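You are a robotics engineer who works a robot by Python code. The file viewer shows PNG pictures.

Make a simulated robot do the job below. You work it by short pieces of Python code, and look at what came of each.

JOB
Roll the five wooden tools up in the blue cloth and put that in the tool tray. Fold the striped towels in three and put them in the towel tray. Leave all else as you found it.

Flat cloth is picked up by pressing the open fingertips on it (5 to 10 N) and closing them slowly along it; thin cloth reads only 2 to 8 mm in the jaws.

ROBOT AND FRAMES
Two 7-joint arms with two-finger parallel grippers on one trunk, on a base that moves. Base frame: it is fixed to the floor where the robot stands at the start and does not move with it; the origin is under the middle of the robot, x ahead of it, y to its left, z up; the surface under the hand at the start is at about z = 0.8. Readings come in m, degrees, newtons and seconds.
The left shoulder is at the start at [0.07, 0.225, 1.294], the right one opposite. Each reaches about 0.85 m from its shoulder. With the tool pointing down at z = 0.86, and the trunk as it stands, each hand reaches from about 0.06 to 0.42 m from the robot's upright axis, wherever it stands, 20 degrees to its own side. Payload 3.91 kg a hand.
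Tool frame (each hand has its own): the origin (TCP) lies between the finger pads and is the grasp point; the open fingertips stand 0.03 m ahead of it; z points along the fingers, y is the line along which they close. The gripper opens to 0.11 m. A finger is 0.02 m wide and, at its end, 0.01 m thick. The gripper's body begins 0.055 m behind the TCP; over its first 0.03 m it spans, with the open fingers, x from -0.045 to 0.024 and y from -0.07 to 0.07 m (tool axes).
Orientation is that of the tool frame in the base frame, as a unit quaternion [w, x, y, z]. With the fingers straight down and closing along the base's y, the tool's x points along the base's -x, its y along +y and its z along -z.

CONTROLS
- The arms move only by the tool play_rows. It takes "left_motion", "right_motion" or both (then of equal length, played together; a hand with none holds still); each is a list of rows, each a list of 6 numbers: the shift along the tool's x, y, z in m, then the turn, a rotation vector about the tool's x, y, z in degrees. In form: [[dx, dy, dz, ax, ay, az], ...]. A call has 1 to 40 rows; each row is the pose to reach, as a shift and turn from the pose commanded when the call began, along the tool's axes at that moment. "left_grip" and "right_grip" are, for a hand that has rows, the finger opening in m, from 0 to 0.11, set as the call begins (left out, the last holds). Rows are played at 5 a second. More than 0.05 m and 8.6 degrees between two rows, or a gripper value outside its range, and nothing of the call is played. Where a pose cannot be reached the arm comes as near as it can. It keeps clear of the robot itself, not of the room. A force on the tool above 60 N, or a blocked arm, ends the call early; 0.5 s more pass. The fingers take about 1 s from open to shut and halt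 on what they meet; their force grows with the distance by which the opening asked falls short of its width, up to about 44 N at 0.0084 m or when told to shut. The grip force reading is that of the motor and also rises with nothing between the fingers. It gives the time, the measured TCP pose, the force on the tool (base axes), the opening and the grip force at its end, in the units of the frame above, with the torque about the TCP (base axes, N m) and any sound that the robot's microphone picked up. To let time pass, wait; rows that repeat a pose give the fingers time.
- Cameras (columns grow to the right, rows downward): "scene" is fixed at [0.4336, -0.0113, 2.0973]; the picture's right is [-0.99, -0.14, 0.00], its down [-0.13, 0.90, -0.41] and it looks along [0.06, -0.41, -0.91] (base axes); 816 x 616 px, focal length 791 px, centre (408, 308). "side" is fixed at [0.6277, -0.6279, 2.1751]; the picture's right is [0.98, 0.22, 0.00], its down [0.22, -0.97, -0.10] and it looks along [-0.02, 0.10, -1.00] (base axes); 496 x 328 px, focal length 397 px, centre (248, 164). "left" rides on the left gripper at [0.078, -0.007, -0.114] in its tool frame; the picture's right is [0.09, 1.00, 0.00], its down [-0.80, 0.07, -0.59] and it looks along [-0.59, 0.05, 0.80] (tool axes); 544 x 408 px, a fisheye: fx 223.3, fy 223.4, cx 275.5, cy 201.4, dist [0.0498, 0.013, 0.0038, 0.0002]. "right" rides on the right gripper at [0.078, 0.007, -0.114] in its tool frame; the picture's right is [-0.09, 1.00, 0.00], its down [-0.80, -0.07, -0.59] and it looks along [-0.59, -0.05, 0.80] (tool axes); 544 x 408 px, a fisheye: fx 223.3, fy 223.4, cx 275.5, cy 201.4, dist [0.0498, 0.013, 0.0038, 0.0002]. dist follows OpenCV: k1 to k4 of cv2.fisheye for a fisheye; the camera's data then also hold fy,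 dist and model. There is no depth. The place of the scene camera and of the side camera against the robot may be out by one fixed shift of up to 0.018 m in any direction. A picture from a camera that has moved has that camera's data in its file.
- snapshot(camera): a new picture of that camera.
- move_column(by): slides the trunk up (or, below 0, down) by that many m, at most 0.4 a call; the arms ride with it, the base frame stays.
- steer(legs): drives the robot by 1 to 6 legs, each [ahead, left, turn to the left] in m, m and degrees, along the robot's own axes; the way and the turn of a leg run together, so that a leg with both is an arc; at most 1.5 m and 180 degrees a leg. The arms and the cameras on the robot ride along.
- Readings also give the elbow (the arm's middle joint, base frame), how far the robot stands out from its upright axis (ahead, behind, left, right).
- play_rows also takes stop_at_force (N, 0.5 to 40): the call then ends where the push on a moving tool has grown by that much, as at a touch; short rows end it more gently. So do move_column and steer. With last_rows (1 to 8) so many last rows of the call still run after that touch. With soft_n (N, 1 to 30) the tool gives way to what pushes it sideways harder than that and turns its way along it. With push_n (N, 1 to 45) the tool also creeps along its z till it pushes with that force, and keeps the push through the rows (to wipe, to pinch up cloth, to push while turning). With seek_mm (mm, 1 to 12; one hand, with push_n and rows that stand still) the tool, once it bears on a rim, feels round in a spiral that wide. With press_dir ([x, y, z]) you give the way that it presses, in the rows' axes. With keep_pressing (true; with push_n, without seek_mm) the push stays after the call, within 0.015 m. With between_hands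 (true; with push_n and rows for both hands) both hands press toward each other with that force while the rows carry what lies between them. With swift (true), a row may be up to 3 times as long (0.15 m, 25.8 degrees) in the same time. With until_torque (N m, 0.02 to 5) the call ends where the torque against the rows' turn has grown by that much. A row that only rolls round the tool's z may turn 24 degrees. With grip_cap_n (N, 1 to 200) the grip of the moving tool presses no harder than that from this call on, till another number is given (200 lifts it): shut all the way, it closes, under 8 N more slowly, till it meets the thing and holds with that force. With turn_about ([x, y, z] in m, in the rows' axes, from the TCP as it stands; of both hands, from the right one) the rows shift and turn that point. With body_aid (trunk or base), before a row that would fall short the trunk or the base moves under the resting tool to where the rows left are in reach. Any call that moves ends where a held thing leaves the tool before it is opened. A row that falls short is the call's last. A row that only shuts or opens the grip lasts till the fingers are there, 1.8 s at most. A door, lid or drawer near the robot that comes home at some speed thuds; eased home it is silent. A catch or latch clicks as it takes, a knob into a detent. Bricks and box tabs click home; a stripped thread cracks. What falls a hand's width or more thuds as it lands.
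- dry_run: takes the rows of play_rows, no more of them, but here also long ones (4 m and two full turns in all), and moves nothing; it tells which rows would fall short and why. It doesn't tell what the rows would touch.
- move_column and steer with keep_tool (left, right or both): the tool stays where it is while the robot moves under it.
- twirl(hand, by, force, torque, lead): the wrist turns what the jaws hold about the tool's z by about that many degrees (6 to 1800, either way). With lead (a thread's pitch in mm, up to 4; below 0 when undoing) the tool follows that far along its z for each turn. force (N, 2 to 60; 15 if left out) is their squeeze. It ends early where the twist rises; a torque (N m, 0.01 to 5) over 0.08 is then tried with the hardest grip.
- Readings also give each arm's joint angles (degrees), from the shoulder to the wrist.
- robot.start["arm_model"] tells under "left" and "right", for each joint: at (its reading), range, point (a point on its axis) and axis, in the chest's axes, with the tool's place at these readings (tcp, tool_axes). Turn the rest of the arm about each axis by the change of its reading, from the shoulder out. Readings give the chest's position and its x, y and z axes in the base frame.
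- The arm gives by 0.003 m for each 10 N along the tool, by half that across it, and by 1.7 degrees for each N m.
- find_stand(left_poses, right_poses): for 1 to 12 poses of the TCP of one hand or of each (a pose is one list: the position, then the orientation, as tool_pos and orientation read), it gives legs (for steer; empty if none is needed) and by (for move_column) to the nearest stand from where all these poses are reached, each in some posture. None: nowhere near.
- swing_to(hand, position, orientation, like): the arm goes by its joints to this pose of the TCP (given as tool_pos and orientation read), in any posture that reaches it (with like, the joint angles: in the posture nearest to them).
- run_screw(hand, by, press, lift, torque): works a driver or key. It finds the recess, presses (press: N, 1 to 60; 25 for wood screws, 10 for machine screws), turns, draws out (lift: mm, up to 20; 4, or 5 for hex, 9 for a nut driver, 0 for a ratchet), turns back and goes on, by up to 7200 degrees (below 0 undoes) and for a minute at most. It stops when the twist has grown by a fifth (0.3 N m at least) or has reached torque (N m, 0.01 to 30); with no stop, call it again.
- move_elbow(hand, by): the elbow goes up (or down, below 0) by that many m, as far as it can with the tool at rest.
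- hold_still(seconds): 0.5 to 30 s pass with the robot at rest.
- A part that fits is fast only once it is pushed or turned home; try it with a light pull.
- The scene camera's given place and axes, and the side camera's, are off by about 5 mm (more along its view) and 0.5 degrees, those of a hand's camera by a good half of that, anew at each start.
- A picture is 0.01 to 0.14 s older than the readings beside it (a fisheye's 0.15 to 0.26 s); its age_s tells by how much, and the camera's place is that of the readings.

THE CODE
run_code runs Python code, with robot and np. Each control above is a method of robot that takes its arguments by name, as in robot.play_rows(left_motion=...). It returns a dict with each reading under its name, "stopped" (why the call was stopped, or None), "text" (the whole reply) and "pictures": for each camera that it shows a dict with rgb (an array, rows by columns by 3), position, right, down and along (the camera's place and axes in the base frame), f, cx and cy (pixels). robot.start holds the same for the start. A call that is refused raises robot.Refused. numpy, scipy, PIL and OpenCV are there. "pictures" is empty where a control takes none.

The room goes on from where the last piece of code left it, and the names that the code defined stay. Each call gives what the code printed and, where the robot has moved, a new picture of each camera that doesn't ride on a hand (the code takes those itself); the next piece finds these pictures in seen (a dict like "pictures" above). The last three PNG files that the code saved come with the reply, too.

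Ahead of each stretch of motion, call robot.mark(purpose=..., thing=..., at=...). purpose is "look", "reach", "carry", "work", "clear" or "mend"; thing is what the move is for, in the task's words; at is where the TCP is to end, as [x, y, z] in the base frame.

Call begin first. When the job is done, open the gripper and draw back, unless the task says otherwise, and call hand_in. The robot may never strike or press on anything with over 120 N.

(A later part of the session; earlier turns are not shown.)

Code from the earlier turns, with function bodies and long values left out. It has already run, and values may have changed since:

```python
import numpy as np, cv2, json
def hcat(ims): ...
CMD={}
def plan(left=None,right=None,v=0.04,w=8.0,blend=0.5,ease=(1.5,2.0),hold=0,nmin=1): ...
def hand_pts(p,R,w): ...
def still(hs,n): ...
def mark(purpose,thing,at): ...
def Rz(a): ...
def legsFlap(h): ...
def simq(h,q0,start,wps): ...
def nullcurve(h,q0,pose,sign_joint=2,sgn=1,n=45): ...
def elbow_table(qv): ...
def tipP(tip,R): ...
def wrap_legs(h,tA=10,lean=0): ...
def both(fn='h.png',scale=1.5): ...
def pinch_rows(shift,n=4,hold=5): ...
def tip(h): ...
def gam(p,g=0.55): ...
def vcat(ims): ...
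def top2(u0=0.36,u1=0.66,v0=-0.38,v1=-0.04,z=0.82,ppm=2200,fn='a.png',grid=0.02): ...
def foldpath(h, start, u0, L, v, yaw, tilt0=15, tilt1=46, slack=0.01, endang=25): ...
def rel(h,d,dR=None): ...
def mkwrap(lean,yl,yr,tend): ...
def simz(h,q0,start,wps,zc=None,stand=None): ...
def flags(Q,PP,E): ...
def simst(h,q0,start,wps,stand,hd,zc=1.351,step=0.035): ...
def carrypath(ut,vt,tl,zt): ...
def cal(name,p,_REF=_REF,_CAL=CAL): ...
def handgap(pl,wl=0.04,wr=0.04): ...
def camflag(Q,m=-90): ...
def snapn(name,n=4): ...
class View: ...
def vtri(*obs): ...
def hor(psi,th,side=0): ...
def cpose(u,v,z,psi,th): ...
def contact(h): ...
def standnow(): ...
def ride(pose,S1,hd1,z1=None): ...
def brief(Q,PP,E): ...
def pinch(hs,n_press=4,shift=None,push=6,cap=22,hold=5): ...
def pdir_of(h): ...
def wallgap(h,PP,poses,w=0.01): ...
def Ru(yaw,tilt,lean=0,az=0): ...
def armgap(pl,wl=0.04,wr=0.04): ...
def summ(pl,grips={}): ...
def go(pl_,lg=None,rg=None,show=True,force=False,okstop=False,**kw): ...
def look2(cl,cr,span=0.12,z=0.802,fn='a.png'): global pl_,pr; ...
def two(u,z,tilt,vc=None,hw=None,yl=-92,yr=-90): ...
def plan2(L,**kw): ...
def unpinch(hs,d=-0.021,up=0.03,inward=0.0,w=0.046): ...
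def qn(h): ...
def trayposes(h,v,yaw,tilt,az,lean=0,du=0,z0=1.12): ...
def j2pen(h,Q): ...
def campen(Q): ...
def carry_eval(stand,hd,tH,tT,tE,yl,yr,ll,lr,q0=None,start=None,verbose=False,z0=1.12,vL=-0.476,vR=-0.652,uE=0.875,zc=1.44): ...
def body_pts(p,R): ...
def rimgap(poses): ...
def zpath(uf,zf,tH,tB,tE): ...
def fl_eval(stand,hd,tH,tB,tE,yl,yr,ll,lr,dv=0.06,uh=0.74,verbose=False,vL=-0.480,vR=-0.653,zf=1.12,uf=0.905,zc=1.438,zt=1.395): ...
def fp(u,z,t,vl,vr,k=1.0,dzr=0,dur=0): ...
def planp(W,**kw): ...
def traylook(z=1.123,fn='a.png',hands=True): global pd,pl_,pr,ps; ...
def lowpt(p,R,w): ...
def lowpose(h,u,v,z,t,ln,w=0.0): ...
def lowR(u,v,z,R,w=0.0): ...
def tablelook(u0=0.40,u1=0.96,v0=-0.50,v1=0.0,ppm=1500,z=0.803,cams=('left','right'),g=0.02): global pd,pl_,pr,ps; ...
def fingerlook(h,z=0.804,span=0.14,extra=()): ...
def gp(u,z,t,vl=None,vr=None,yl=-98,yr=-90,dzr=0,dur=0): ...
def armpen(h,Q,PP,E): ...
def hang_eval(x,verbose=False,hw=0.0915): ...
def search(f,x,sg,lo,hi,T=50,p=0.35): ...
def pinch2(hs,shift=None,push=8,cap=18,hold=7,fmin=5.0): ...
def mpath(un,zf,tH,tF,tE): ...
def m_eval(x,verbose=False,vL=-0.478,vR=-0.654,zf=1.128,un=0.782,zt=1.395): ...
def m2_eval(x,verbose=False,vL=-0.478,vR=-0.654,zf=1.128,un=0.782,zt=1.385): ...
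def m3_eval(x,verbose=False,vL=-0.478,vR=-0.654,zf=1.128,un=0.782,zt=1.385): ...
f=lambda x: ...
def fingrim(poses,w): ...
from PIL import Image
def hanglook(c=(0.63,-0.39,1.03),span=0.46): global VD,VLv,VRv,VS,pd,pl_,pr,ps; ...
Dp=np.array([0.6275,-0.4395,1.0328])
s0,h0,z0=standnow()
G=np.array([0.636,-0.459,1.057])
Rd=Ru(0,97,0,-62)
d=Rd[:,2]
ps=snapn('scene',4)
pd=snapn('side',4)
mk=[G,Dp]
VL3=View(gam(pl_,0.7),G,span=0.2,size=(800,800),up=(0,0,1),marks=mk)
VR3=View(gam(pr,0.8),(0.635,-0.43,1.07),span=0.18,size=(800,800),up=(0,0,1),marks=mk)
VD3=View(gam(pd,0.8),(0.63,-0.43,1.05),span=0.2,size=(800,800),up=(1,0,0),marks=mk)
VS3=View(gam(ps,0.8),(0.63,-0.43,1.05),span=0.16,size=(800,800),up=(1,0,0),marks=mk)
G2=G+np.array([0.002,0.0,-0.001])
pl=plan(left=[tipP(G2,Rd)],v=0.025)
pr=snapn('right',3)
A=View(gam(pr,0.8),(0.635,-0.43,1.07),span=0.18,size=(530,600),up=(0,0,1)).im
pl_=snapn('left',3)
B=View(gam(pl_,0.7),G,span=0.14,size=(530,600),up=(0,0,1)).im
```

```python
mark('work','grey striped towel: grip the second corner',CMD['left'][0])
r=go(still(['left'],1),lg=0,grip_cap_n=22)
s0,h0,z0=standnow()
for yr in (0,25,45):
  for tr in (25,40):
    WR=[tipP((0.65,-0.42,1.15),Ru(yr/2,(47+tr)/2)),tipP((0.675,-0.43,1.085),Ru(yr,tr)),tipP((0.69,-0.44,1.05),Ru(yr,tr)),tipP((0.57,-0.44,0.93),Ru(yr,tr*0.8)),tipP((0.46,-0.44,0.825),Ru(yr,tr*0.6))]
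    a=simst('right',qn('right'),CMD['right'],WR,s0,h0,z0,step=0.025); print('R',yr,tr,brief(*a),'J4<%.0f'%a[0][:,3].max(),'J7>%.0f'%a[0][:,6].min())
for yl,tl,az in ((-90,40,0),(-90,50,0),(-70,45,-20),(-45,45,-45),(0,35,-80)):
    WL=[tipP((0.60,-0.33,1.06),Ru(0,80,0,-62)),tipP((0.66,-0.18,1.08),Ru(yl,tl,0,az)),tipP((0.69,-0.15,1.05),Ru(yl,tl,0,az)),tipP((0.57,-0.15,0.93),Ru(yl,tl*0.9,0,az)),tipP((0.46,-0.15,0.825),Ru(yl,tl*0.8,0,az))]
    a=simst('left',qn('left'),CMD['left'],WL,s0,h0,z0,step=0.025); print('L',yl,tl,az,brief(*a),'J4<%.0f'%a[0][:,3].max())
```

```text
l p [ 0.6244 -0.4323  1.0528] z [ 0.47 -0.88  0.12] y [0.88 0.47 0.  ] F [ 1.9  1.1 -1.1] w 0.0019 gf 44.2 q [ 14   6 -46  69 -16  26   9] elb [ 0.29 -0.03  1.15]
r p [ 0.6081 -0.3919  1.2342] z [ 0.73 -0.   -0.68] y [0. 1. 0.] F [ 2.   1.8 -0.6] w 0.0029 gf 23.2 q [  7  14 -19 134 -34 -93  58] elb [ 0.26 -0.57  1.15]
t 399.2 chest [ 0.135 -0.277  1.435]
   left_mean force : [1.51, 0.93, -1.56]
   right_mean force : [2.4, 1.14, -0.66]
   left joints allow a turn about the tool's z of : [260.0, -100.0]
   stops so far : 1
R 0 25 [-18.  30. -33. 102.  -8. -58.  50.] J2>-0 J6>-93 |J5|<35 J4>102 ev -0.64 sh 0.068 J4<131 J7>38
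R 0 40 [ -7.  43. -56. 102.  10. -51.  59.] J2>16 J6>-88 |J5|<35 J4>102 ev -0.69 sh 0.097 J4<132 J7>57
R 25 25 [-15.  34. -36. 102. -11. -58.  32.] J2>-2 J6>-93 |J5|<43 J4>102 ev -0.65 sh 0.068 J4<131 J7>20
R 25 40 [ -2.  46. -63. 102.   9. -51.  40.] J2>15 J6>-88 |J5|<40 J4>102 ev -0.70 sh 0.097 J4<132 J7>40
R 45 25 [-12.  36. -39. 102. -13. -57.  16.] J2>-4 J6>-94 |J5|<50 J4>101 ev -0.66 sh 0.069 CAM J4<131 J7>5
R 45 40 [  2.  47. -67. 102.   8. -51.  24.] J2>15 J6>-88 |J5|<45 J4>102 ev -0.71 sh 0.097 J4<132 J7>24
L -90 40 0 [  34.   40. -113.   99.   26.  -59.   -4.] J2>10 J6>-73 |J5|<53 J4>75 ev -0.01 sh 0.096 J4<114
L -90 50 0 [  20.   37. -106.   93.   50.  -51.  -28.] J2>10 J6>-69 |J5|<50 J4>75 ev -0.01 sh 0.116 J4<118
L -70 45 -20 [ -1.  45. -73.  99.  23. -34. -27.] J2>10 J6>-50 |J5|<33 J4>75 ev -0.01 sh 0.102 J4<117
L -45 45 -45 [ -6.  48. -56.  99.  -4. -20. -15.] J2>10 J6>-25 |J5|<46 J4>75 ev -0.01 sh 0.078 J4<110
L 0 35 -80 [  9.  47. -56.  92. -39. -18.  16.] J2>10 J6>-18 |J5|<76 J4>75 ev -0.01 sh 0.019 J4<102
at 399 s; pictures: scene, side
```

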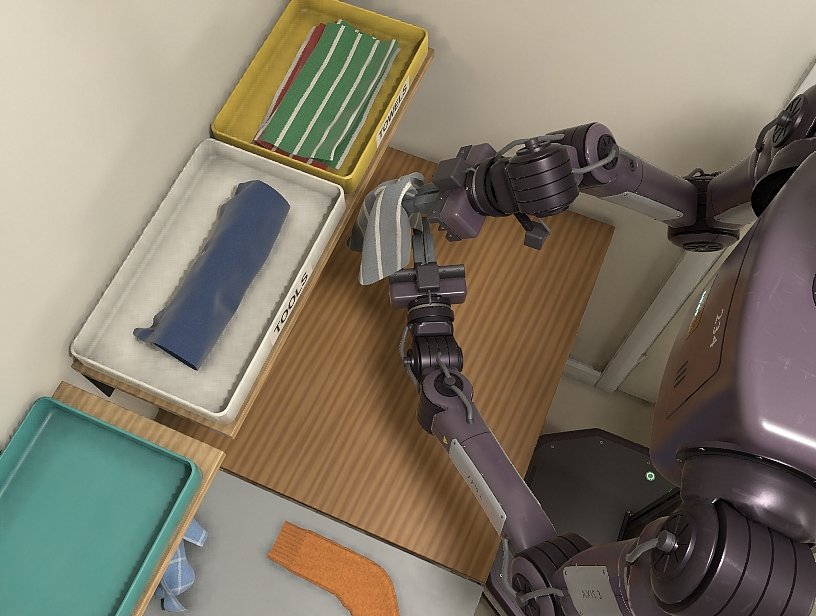

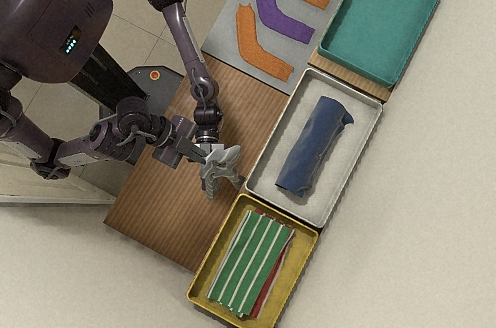

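```python
def seg_d(a0,a1,b0,b1,n=12):
    A=a0+(a1-a0)*np.linspace(0,1,n)[:,None]; B=b0+(b1-b0)*np.linspace(0,1,n)[:,None]
    return np.linalg.norm(A[:,None]-B[None],axis=2).min()
def gap2(PL,PR,poseL,poseR,w=0.042):
    def S(P,pose):
        s=[(P[3]+(P[5]-P[3])*k,0.05) for k in np.linspace(0,1,7)]+[(P[6],0.045),((P[6]+pose[0]-pose[1][:,2]*0.10)/2,0.04)]
        s+=[(x,0.003) for x in hand_pts(*pose,w)[1]]
        return np.array([x for x,r in s]),np.array([r for x,r in s])
    a,ra=S(PL,poseL); b,rb=S(PR,poseR)
    return (np.linalg.norm(a[:,None]-b[None],axis=2)-ra[:,None]-rb[None]).min()
def layW(x):
    vc,sk,tr0,tr1,yr,azr,tl0,tl1,yl,azl=x; Rs=Rz(-sk); out={}
    c=np.array([0.575,vc,0])
    for h,sg_,t0,t1,y,az in(('left',1,tl0,tl1,yl,azl),('right',-1,tr0,tr1,yr,azr)):
        W=[tipP(c+Rs@np.array([du,sg_*0.145,0])+[0,0,z],Ru(y,t0+(t1-t0)*k,0,az-sk)) for du,z,k in((0.085,1.085,0),(0.095,1.05,0.1),(-0.01,0.93,0.55),(-0.105,0.825,1))]
        out[h]=W
    out['left']=[tipP((0.60,-0.33,1.06),Ru(0,80,0,-62))]+out['left']
    return out
def pinchP(vc,sk,uc=0.575):
    Rs=Rz(-sk); c=np.array([uc,vc,0.802])
    return {h:tipP(c+Rs@np.array([du,0.058,0]),Ru(-sk,0)) for h,du in(('left',-0.088),('right',0.088))}
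def lay_eval(x,verbose=False,zc2=1.36):
    W=layW(x); pen=0; P=pinchP(x[0],x[1]); E_={}
    for h in W:
        a=simst(h,qn(h),CMD[h],W[h],s0,h0,z0,step=0.045); pen+=armpen(h,*a)+300*max(0,-0.62-a[1][:,3,1].min())
        up=(W[h][-1][0]+[0,0,0.07],W[h][-1][1])
        b=simst(h,a[0][-1],W[h][-1],[up,(P[h][0]+[0,0,0.07+z0-zc2],P[h][1]),(P[h][0]+[0,0,z0-zc2],P[h][1])],s0,h0,z0,step=0.045)
        b=(b[0],b[1]-[0,0,z0-zc2],b[2]); pen+=armpen(h,*b)+300*max(0,-0.62-b[1][:,3,1].min()); E_[h]=b[1][-1]
        pen+=300*max(0,max(w[0][0]+w[1][0,2]*0.03 for w in W[h])-0.70)
        if verbose: print(h,'lay',brief(*a),'J4<%.0f'%a[0][:,3].max(),'\n     pinch',brief(*b))
    g=gap2(E_['left'],E_['right'],P['left'],P['right'])
    if verbose: print('gap',round(g,3))
    return pen+500*max(0,0.03-g)
for sk in (0,12,24):
  for vc in (-0.26,-0.30):
    print('--',sk,vc); print(lay_eval([vc,sk,25,5,10,-10,40,25,-70,-20],True))
```

```text
-- 0 -0.26
left lay [  3.  49. -65. 102.  -2. -42. -13.] J2>14 J6>-45 |J5|<48 J4>81 ev 0.01 sh 0.113 J4<117 
     pinch [ -8.   5. -24.  96. -25. -87.  50.] J2>1 J6>-98 |J5|<39 J4>96 ev -0.05 sh 0.190
right lay [-11.  19. -27.  95. -27. -71.  57.] J2>5 J6>-95 |J5|<34 J4>95 ev -0.59 sh 0.086 J4<126 
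     pinch [ 38. -18. -30.  31. -20. -72.  52.] J2>-18 J6>-92 |J5|<36 J4>31 ev -0.57 sh 0.023
gap 0.015
17.175545690469683
-- 0 -0.3
left lay [  9.  45. -72. 101.   1. -46. -11.] J2>14 J6>-50 |J5|<49 J4>81 ev 0.01 sh 0.113 J4<116 
     pinch [ -5.   4. -33.  93.  -8. -87.  41.] J2>3 J6>-98 |J5|<24 J4>93 ev -0.04 sh 0.190
right lay [-15.  18. -19.  96. -27. -70.  50.] J2>3 J6>-95 |J5|<34 J4>96 ev -0.58 sh 0.082 J4<128 
     pinch [ 32. -12. -27.  43. -22. -76.  50.] J2>-12 J6>-93 |J5|<37 J4>43 ev -0.56 sh 0.023
gap 0.006
18.538702206304123
-- 12 -0.26
left lay [  7.  51. -61.  98. -15. -32. -17.] J2>14 J6>-34 |J5|<50 J4>81 ev 0.01 sh 0.075 J4<109 
     pinch [  2.   6. -19.  88. -72. -83.  79.] J2>-14 J6>-105 |J5|<84 J4>88 ev -0.12 sh 0.175
right lay [-10.  22. -36.  97. -22. -72.  73.] J2>9 J6>-100 |J5|<33 J4>97 ev -0.60 sh 0.107 J4<129 
     pinch [ 38. -16. -28.  33. -19. -72.  62.] J2>-16 J6>-92 |J5|<31 J4>33 ev -0.58 sh 0.015
gap 0.032
22.18733918848534
-- 12 -0.3
left lay [ 11.  47. -66.  97. -13. -37. -16.] J2>14 J6>-39 |J5|<50 J4>81 ev 0.01 sh 0.076 J4<108 
     pinch [  2.   4. -24.  87. -57. -85.  70.] J2>-9 J6>-102 |J5|<70 J4>87 ev -0.10 sh 0.175
right lay [-16.  22. -27.  99. -23. -70.  66.] J2>8 J6>-98 |J5|<33 J4>99 ev -0.60 sh 0.107 J4<130 
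     pinch [ 33. -11. -25.  43. -21. -76.  59.] J2>-11 J6>-93 |J5|<32 J4>43 ev -0.58 sh 0.015
gap 0.023
13.965795686934351
-- 24 -0.26
left lay [ 16.  51. -62.  90. -25. -23. -23.] J2>14 J6>-24 |J5|<52 J4>81 ev 0.01 sh 0.039 J4<102 
     pinch [ 43.  29. -78.  86. -71. -38. 112.] J2>29 J6>-59 |J5|<84 J4>86 ev 0.08 sh 0.121
right lay [ -8.  22. -45.  97. -19. -74.  90.] J2>13 J6>-106 |J5|<33 J4>97 ev -0.60 sh 0.135 J4<131 
     pinch [ 37. -14. -26.  36. -19. -73.  71.] J2>-14 J6>-93 |J5|<28 J4>36 ev -0.59 sh 0.010
gap 0.036
19.755849938261946
-- 24 -0.3
left lay [ 18.  47. -66.  91. -24. -27. -21.] J2>14 J6>-28 |J5|<52 J4>81 ev 0.01 sh 0.040 J4<102 
     pinch [ 46.  23. -82.  82. -72. -37. 116.] J2>23 J6>-63 |J5|<84 J4>82 ev 0.05 sh 0.119
right lay [-13.  24. -37. 100. -19. -72.  84.] J2>13 J6>-103 |J5|<33 J4>100 ev -0.61 sh 0.134 J4<132 
     pinch [ 32.  -9. -23.  44. -21. -77.  69.] J2>-9 J6>-93 |J5|<29 J4>44 ev -0.60 sh 0.010
gap 0.036
18.049304198147535
at 399 s; pictures: none, as the robot has not moved
```

```python
def pinchP(vc,sk,uc=0.575,tl=8,tr=2):
    Rs=Rz(-sk); c=np.array([uc,vc,0.802])
    return {h:tipP(c+Rs@np.array([du,0.058,0]),Ru(0,t,0,-sk)) for h,du,t in(('left',-0.088,tl),('right',0.088,tr))}
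f=lambda x: lay_eval(x,False,1.33)+0.05*abs(x[4]-20)+0.05*max(0,-x[5])
xl=search(f,[-0.31,8,25,8,15,-5,40,25,-70,-15],[0.015,3,5,5,8,5,5,5,8,6],[-0.36,0,10,0,-10,-25,25,15,-90,-35],[-0.25,15,45,30,40,15,55,45,-50,0],T=45)
print(lay_eval(xl,True,1.33))
```

```text
707 4.45 [ -0.319  11.418  36.765   7.774  19.535  14.652  55.     27.863 -50.     -7.423]
left lay [ -2.  38. -56.  98.   2. -44.  -5.] J2>14 J6>-47 |J5|<23 J4>81 ev 0.01 sh 0.113 J4<114 
     pinch [ -5.   9. -38. 101.  -1. -84.  29.] J2>9 J6>-94 |J5|<11 J4>101 ev -0.01 sh 0.207
right lay [-19.  25. -24. 101. -23. -64.  31.] J2>9 J6>-86 |J5|<46 J4>101 ev -0.62 sh 0.136 J4<132 
     pinch [ 26.  -9. -24.  57. -15. -83.  51.] J2>-9 J6>-95 |J5|<36 J4>57 ev -0.60 sh 0.020
gap 0.03
4.4300369019594035
at 399 s; pictures: none, as the robot has not moved
```

```python
XL=[-0.317,11,36,8,20,12,52,28,-58,-8]
def layP(du,z,k,hw,x=None,dzr=0):
    vc,sk,tr0,tr1,yr,azr,tl0,tl1,yl,azl=x or XL; Rs=Rz(-sk); c=np.array([0.575,vc,0])
    return tuple(tipP(c+Rs@np.array([du,sg_*hw,0])+[0,0,z+(dzr if sg_<0 else 0)],Ru(y,t0+(t1-t0)*k,0,az-sk)) for sg_,t0,t1,y,az in((1,tl0,tl1,yl,azl),(-1,tr0,tr1,yr,azr)))
e=layP(0.075,1.10,0,0.122)
pl=plan(left=[tipP((0.60,-0.34,1.06),Ru(0,82,0,-60)),e[0]],right=[tipP((0.628,-0.415,1.175),Ru(8,43)),e[1]],v=0.028,w=7,ease=(2,3))
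summ(pl,{'left':0.002,'right':0.003}); print(len(pl['left']),[round(np.linalg.norm(a[0]+a[1][:,2]*0.03-b[0]-b[1][:,2]*0.03),3) for a,b in zip(pl['left'],pl['right'])])
mark('work','grey striped towel: spread its long edge between the hands',e[0][0])
r=go(pl)
hanglook(c=(0.65,-0.32,1.0),span=0.5)
```

```text
check left 15 rows {'shelf': 0.042, 'wall': 0.319, 'back': 0.28, 'body_z': 0.142, 'tip_z': 0.246, 'err': 0.0} q_end [ 17.  38. -45. 117. -12. -55.  -3.]
 check right 15 rows {'shelf': 0.086, 'wall': 0.103, 'back': 0.323, 'body_z': 0.28, 'tip_z': 0.292, 'err': 0.0} q_end [ -4.  10.  -3. 125. -45. -81.  33.]
     left minJ2 8 (J1 13) minJ6 -55 |J5| 19 |J3| 46 J4 71-117 J7 -3..16 elbv -0.024 
     right minJ2 10 (J1 -4) minJ6 -92 |J5| 45 |J3| 18 J4 125-133 J7 33..57 elbv -0.567 
     gap (np.float64(0.103), 7)
15 [np.float64(0.164), np.float64(0.149), np.float64(0.137), np.float64(0.131), np.float64(0.131), np.float64(0.136), np.float64(0.144), np.float64(0.154), np.float64(0.166), np.float64(0.18), np.float64(0.195), np.float64(0.213), np.float64(0.229), np.float64(0.24), np.float64(0.244)]
l p [ 0.6492 -0.2022  1.1192] z [ 0.75 -0.25 -0.61] y [0.66 0.34 0.67] F [ 0.8  3.1 -0.5] w 0.0019 gf 22.9 q [ 16  39 -44 118 -11 -55  -4] elb [0.28 0.12 1.2 ]
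r p [ 0.6074 -0.4517  1.1253] z [ 0.59  0.01 -0.81] y [-0.29  0.94 -0.2 ] F [2.9 1.7 1.4] w 0.0029 gf 22.5 q [ -5  10  -3 126 -44 -81  32] elb [ 0.2  -0.55  1.14]
t 403.2 chest [ 0.135 -0.277  1.435]
   left joints allow a turn about the tool's z of : [250.0, -130.0]
   right joints allow a turn about the tool's z of : [250.0, -240.0]
   stops so far : 1
at 404 s; pictures: scene, side, a.png, b.png
```

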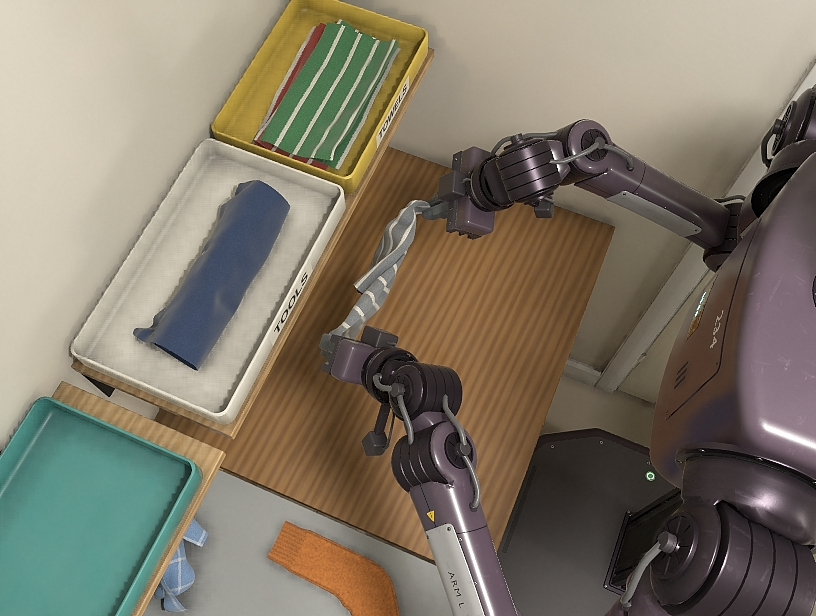

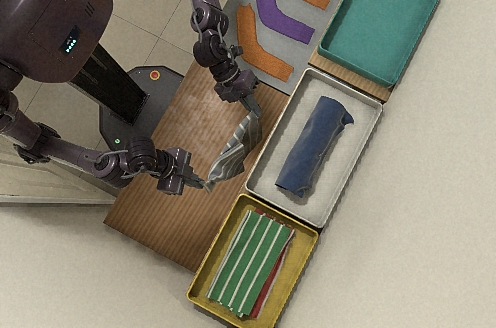

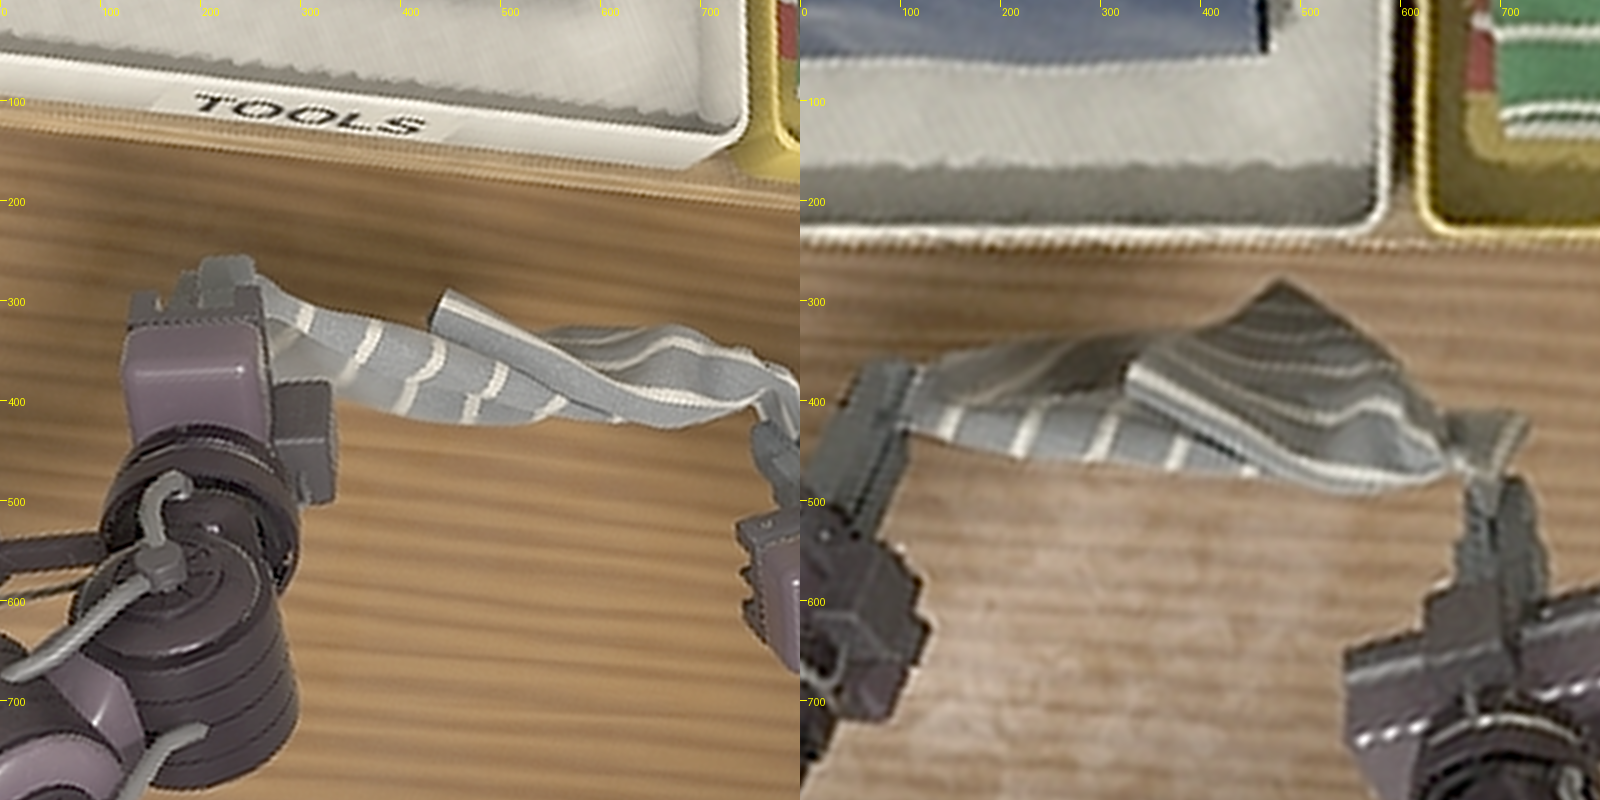

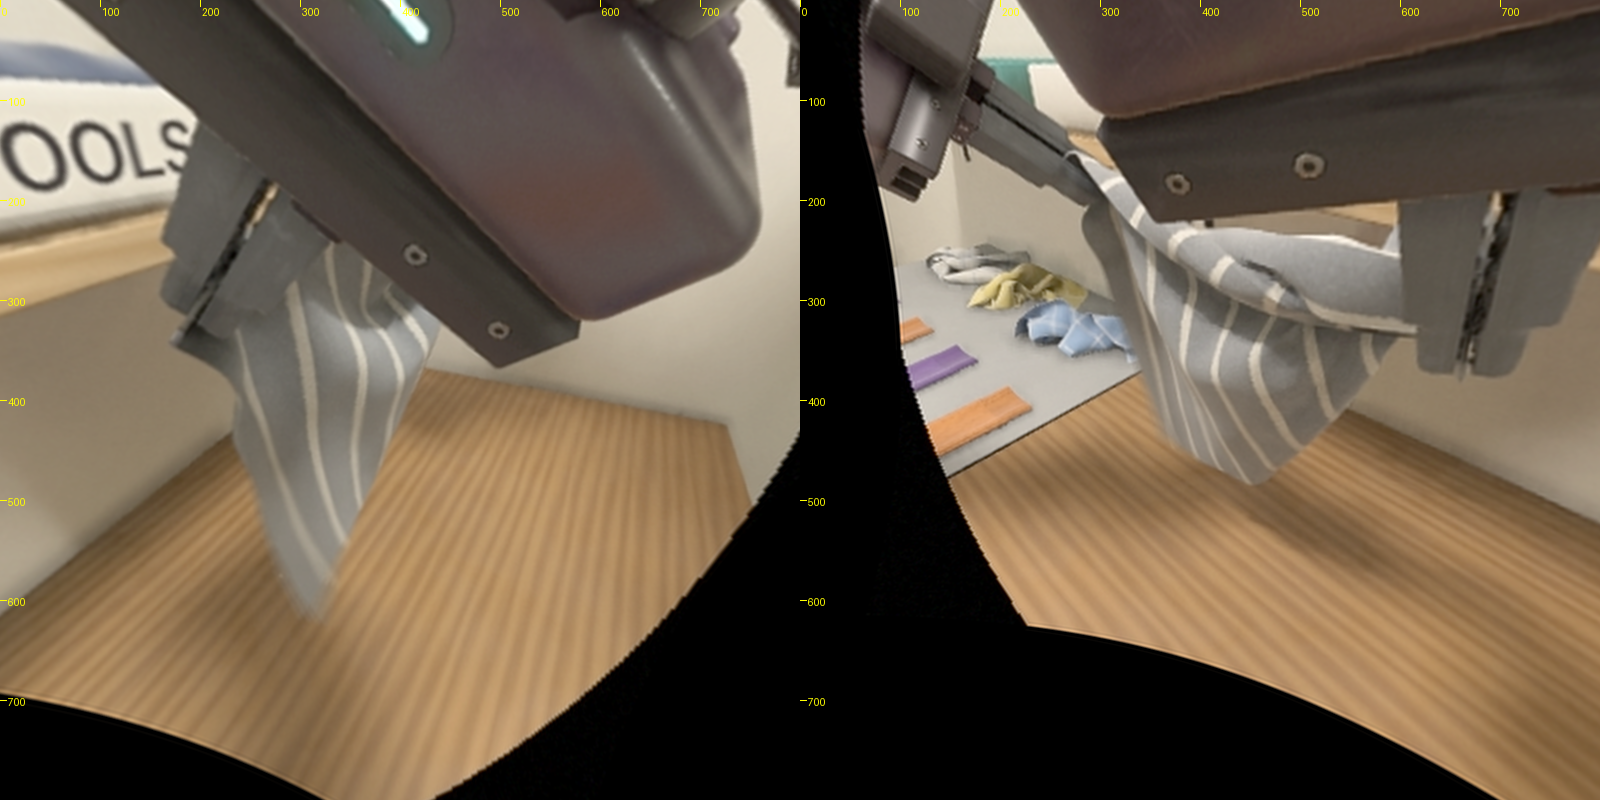

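```python
pr=snapn('right',8); ps=snapn('scene',8); pd=snapn('side',8); pl_=snapn('left',6)
VS3=View(gam(ps,0.9),(0.645,-0.35,1.09),span=0.26,size=(1500,600),up=(1,0,0)); VD3=View(gam(pd,0.9),(0.645,-0.35,1.09),span=0.26,size=(1500,600),up=(1,0,0))
Image.fromarray(np.vstack([np.array(VS3.im),np.array(VD3.im)])).save('a.png')
VR3=View(gam(pr,0.8),(0.645,-0.37,1.06),span=0.26,size=(1000,800),up=(0,0,1)); VL3=View(gam(pl_,0.8),(0.66,-0.33,1.0),span=0.30,size=(600,800),up=(0,0,1))
hcat([VR3.im,VL3.im]).save('b.png')
```

```text
at 406 s; pictures: a.png, b.png
```

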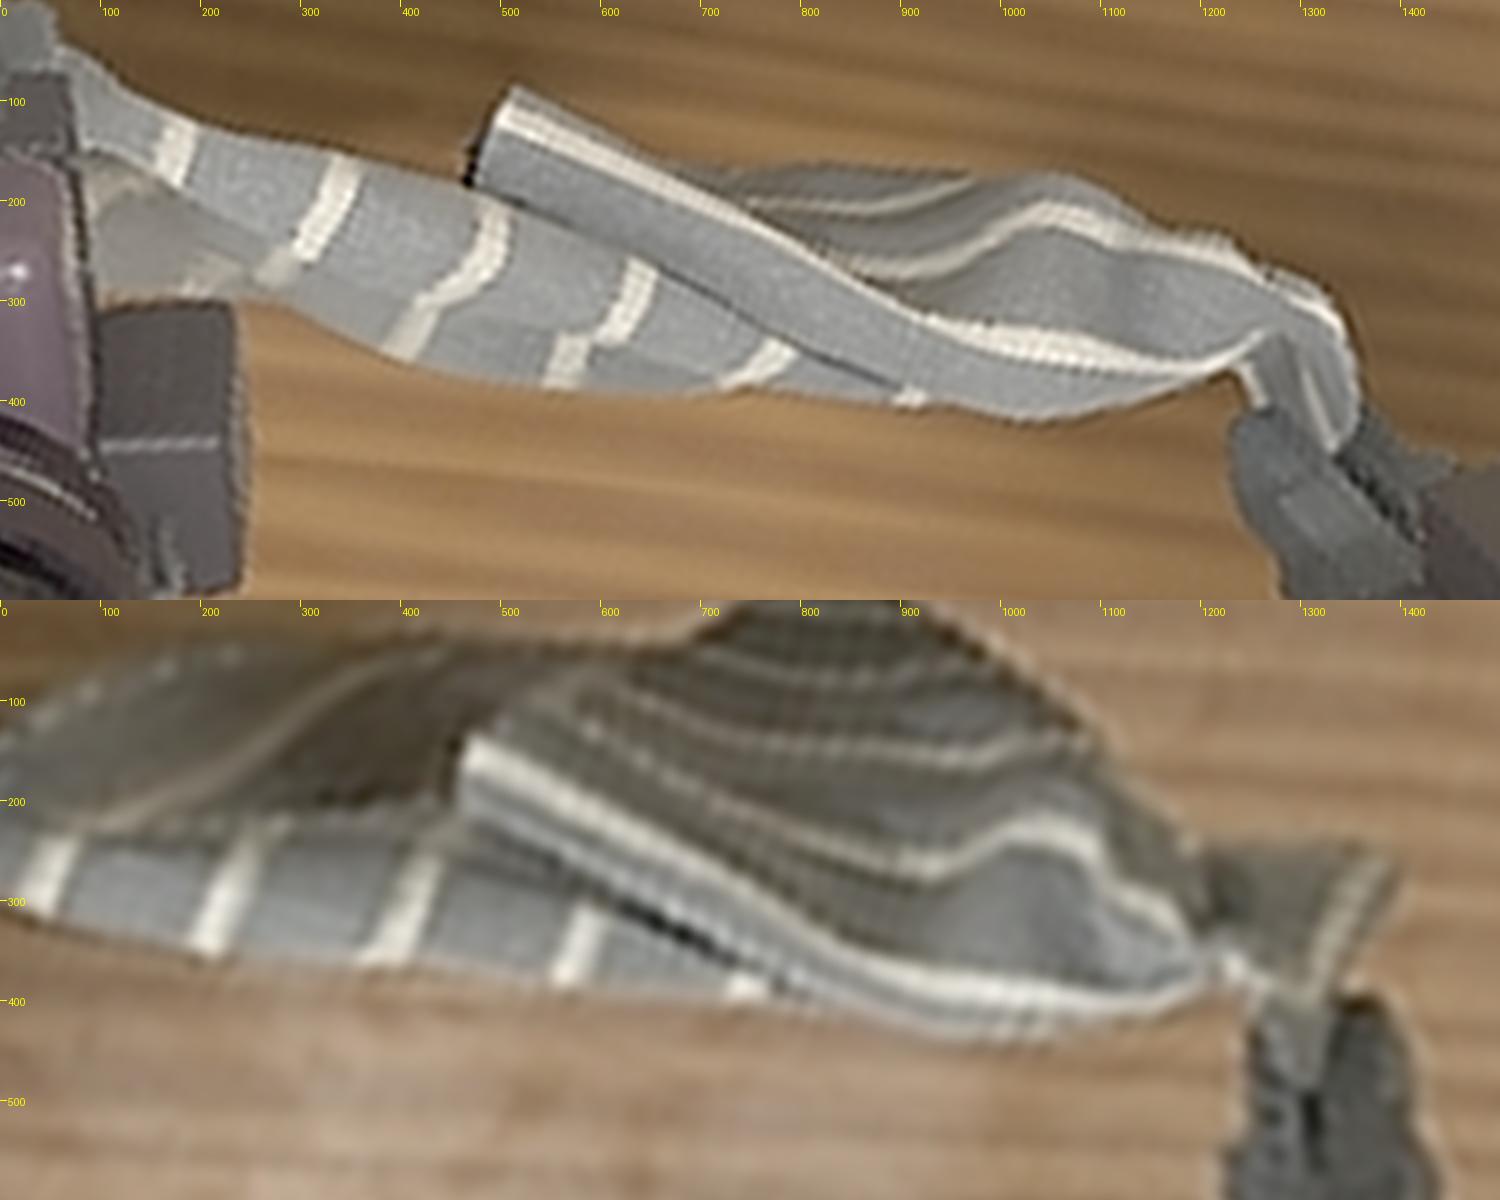

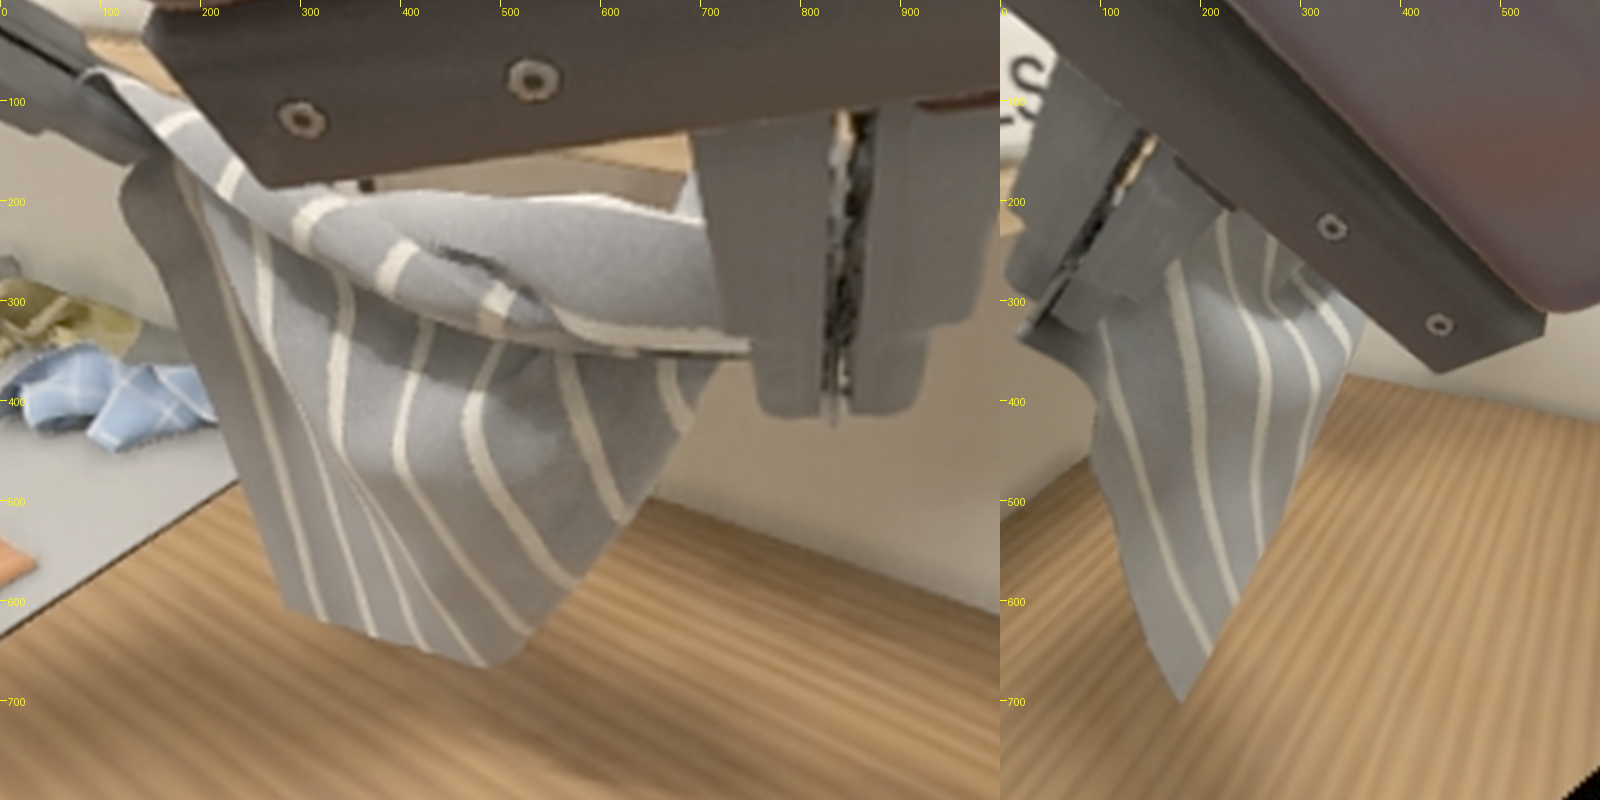

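```python
tl_,tr_=tip('left'),tip('right'); print(tl_,tr_,np.linalg.norm(tl_-tr_))
L1=tipP((0.635,-0.245,1.235),Ru(-58,60,0,-19)); R1=tipP((0.645,-0.435,1.075),Ru(20,18,0,1))
print(np.linalg.norm(np.array((0.635,-0.245,1.235))-(0.645,-0.435,1.075)))
pl=plan(left=[L1],right=[R1],v=0.035,w=8,ease=(1.5,1.5))
summ(pl,{'left':0.002,'right':0.003}); print(len(pl['left']),[round(np.linalg.norm(a[0]+a[1][:,2]*0.03-b[0]-b[1][:,2]*0.03),3) for a,b in zip(pl['left'],pl['right'])])
```

```text
[ 0.6719 -0.2116  1.1   ] [ 0.6253 -0.4511  1.1   ] 0.24400000000000005
0.24859605789312117
 check left 6 rows {'shelf': 0.046, 'wall': 0.443, 'back': 0.284, 'body_z': 0.306, 'tip_z': 0.302, 'err': 0.0} q_end [ 18.  32. -39. 134. -17. -71.  -3.]
 check right 6 rows {'shelf': 0.043, 'wall': 0.138, 'back': 0.277, 'body_z': 0.276, 'tip_z': 0.271, 'err': 0.0} q_end [   9.   -9.    4.  108.  -46. -101.   18.]
     left minJ2 32 (J1 18) minJ6 -71 |J5| 17 |J3| 44 J4 119-134 J7 -4..-3 elbv 0.100 
     right minJ2 -9 (J1 9) minJ6 -101 |J5| 47 |J3| 4 J4 108-123 J7 18..30 elbv -0.532 
     gap (np.float64(0.104), 5)
6 [np.float64(0.239), np.float64(0.232), np.float64(0.23), np.float64(0.234), np.float64(0.244), np.float64(0.249)]
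at 406 s; pictures: none, as the robot has not moved
```

```python
L1=tipP((0.635,-0.238,1.242),Ru(-58,60,0,-19)); R1=tipP((0.645,-0.438,1.075),Ru(12,24,0,1))
pl=plan(left=[L1],right=[R1],v=0.035,w=8,ease=(1.5,1.5))
summ(pl,{'left':0.002,'right':0.003})
mark('mend','grey striped towel: tilt the edge so that the caught wing drops',L1[0])
r=go(pl)
hanglook(c=(0.65,-0.33,1.06),span=0.5)
```

```text
check left 6 rows {'shelf': 0.046, 'wall': 0.45, 'back': 0.284, 'body_z': 0.307, 'tip_z': 0.303, 'err': 0.0} q_end [ 16.  29. -33. 134. -25. -72.  -1.]
 check right 6 rows {'shelf': 0.06, 'wall': 0.129, 'back': 0.295, 'body_z': 0.276, 'tip_z': 0.27, 'err': 0.0} q_end [  4.  -3.   0. 113. -42. -94.  28.]
     left minJ2 29 (J1 16) minJ6 -72 |J5| 25 |J3| 44 J4 119-134 J7 -4..-1 elbv 0.088 
     right minJ2 -3 (J1 4) minJ6 -94 |J5| 44 |J3| 3 J4 113-124 J7 28..31 elbv -0.541 
     gap (np.float64(0.11), 2)
l p [ 0.6103 -0.2285  1.2576] z [ 0.82 -0.28 -0.5 ] y [0.57 0.37 0.74] F [ 0.7  2.8 -2.4] w 0.0019 gf 22.2 q [ 15  30 -33 136 -26 -72   0] elb [0.29 0.09 1.18]
r p [ 0.6319 -0.4382  1.1035] z [ 0.41  0.   -0.91] y [-0.21  0.97 -0.09] F [0.3 2.5 1.6] w 0.0029 gf 22.5 q [  4  -3   0 114 -42 -94  28] elb [ 0.24 -0.49  1.14]
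t 407.3 chest [ 0.135 -0.277  1.434]
   left joints allow a turn about the tool's z of : [290.0, -170.0]
   right joints allow a turn about the tool's z of : [220.0, -10.0]
   stops so far : 1
at 408 s; pictures: scene, side, a.png, b.png
```

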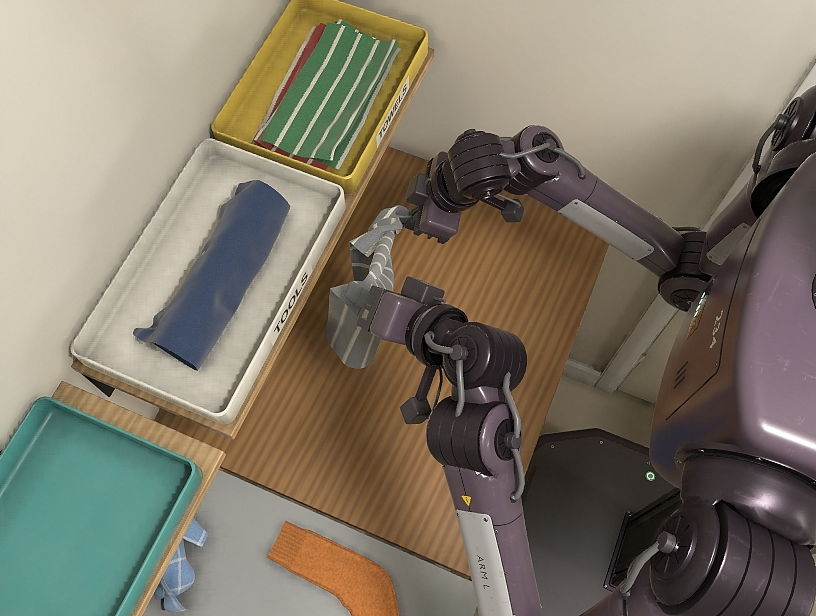

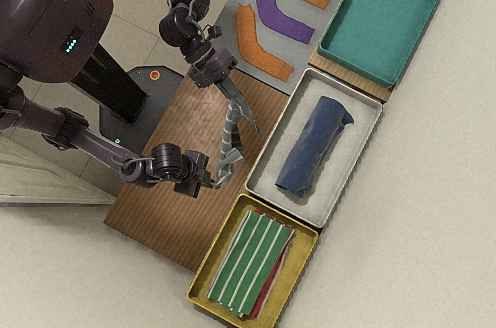

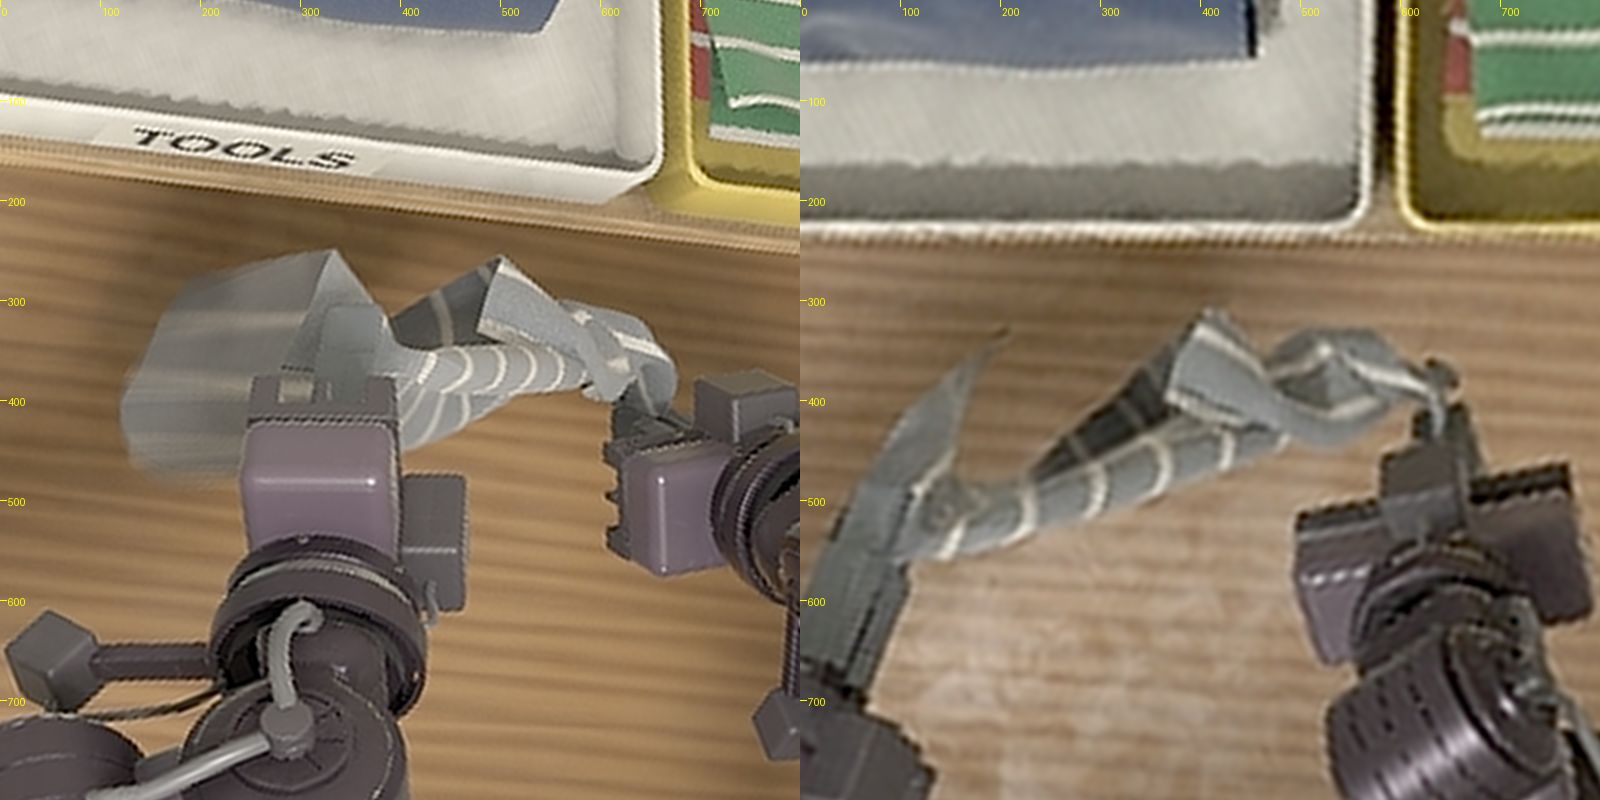

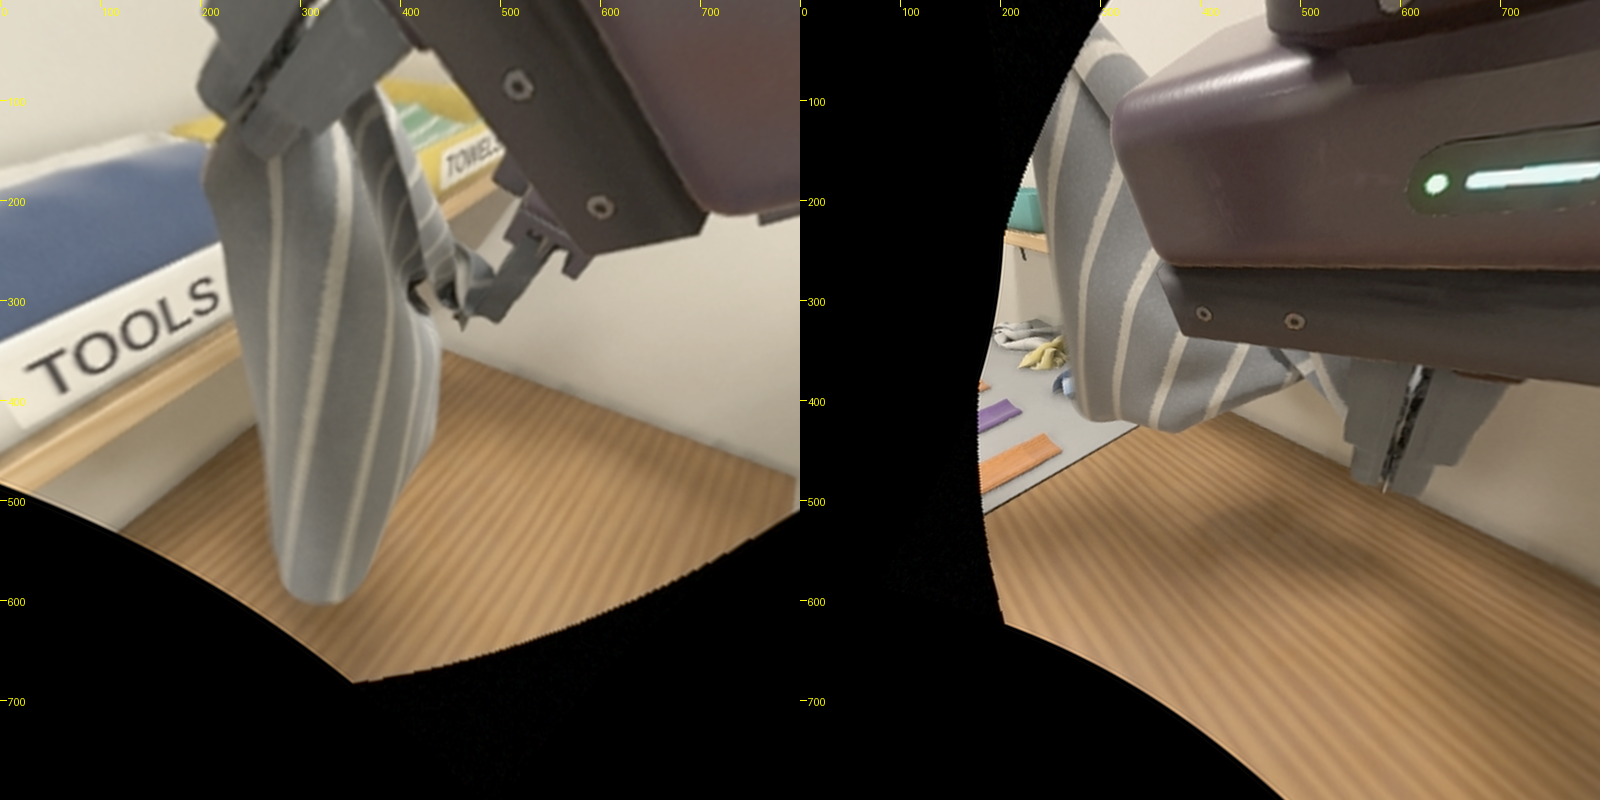

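```python
pr=snapn('right',8); ps=snapn('scene',8); pd=snapn('side',8); pl_=snapn('left',8)
c=(0.655,-0.385,1.11)
VS3=View(gam(ps,0.9),c,span=0.16,size=(800,600),up=(1,0,0)); VD3=View(gam(pd,0.9),c,span=0.16,size=(800,600),up=(1,0,0))
hcat([VS3.im,VD3.im]).save('a.png')
VR3=View(gam(pr,0.8),(0.655,-0.38,1.07),span=0.2,size=(800,700),up=(0,0,1)); VL3=View(gam(pl_,0.8),c,span=0.2,size=(800,700),up=(0,0,1))
hcat([VR3.im,VL3.im]).save('b.png')
```

```text
at 410 s; pictures: a.png, b.png
```

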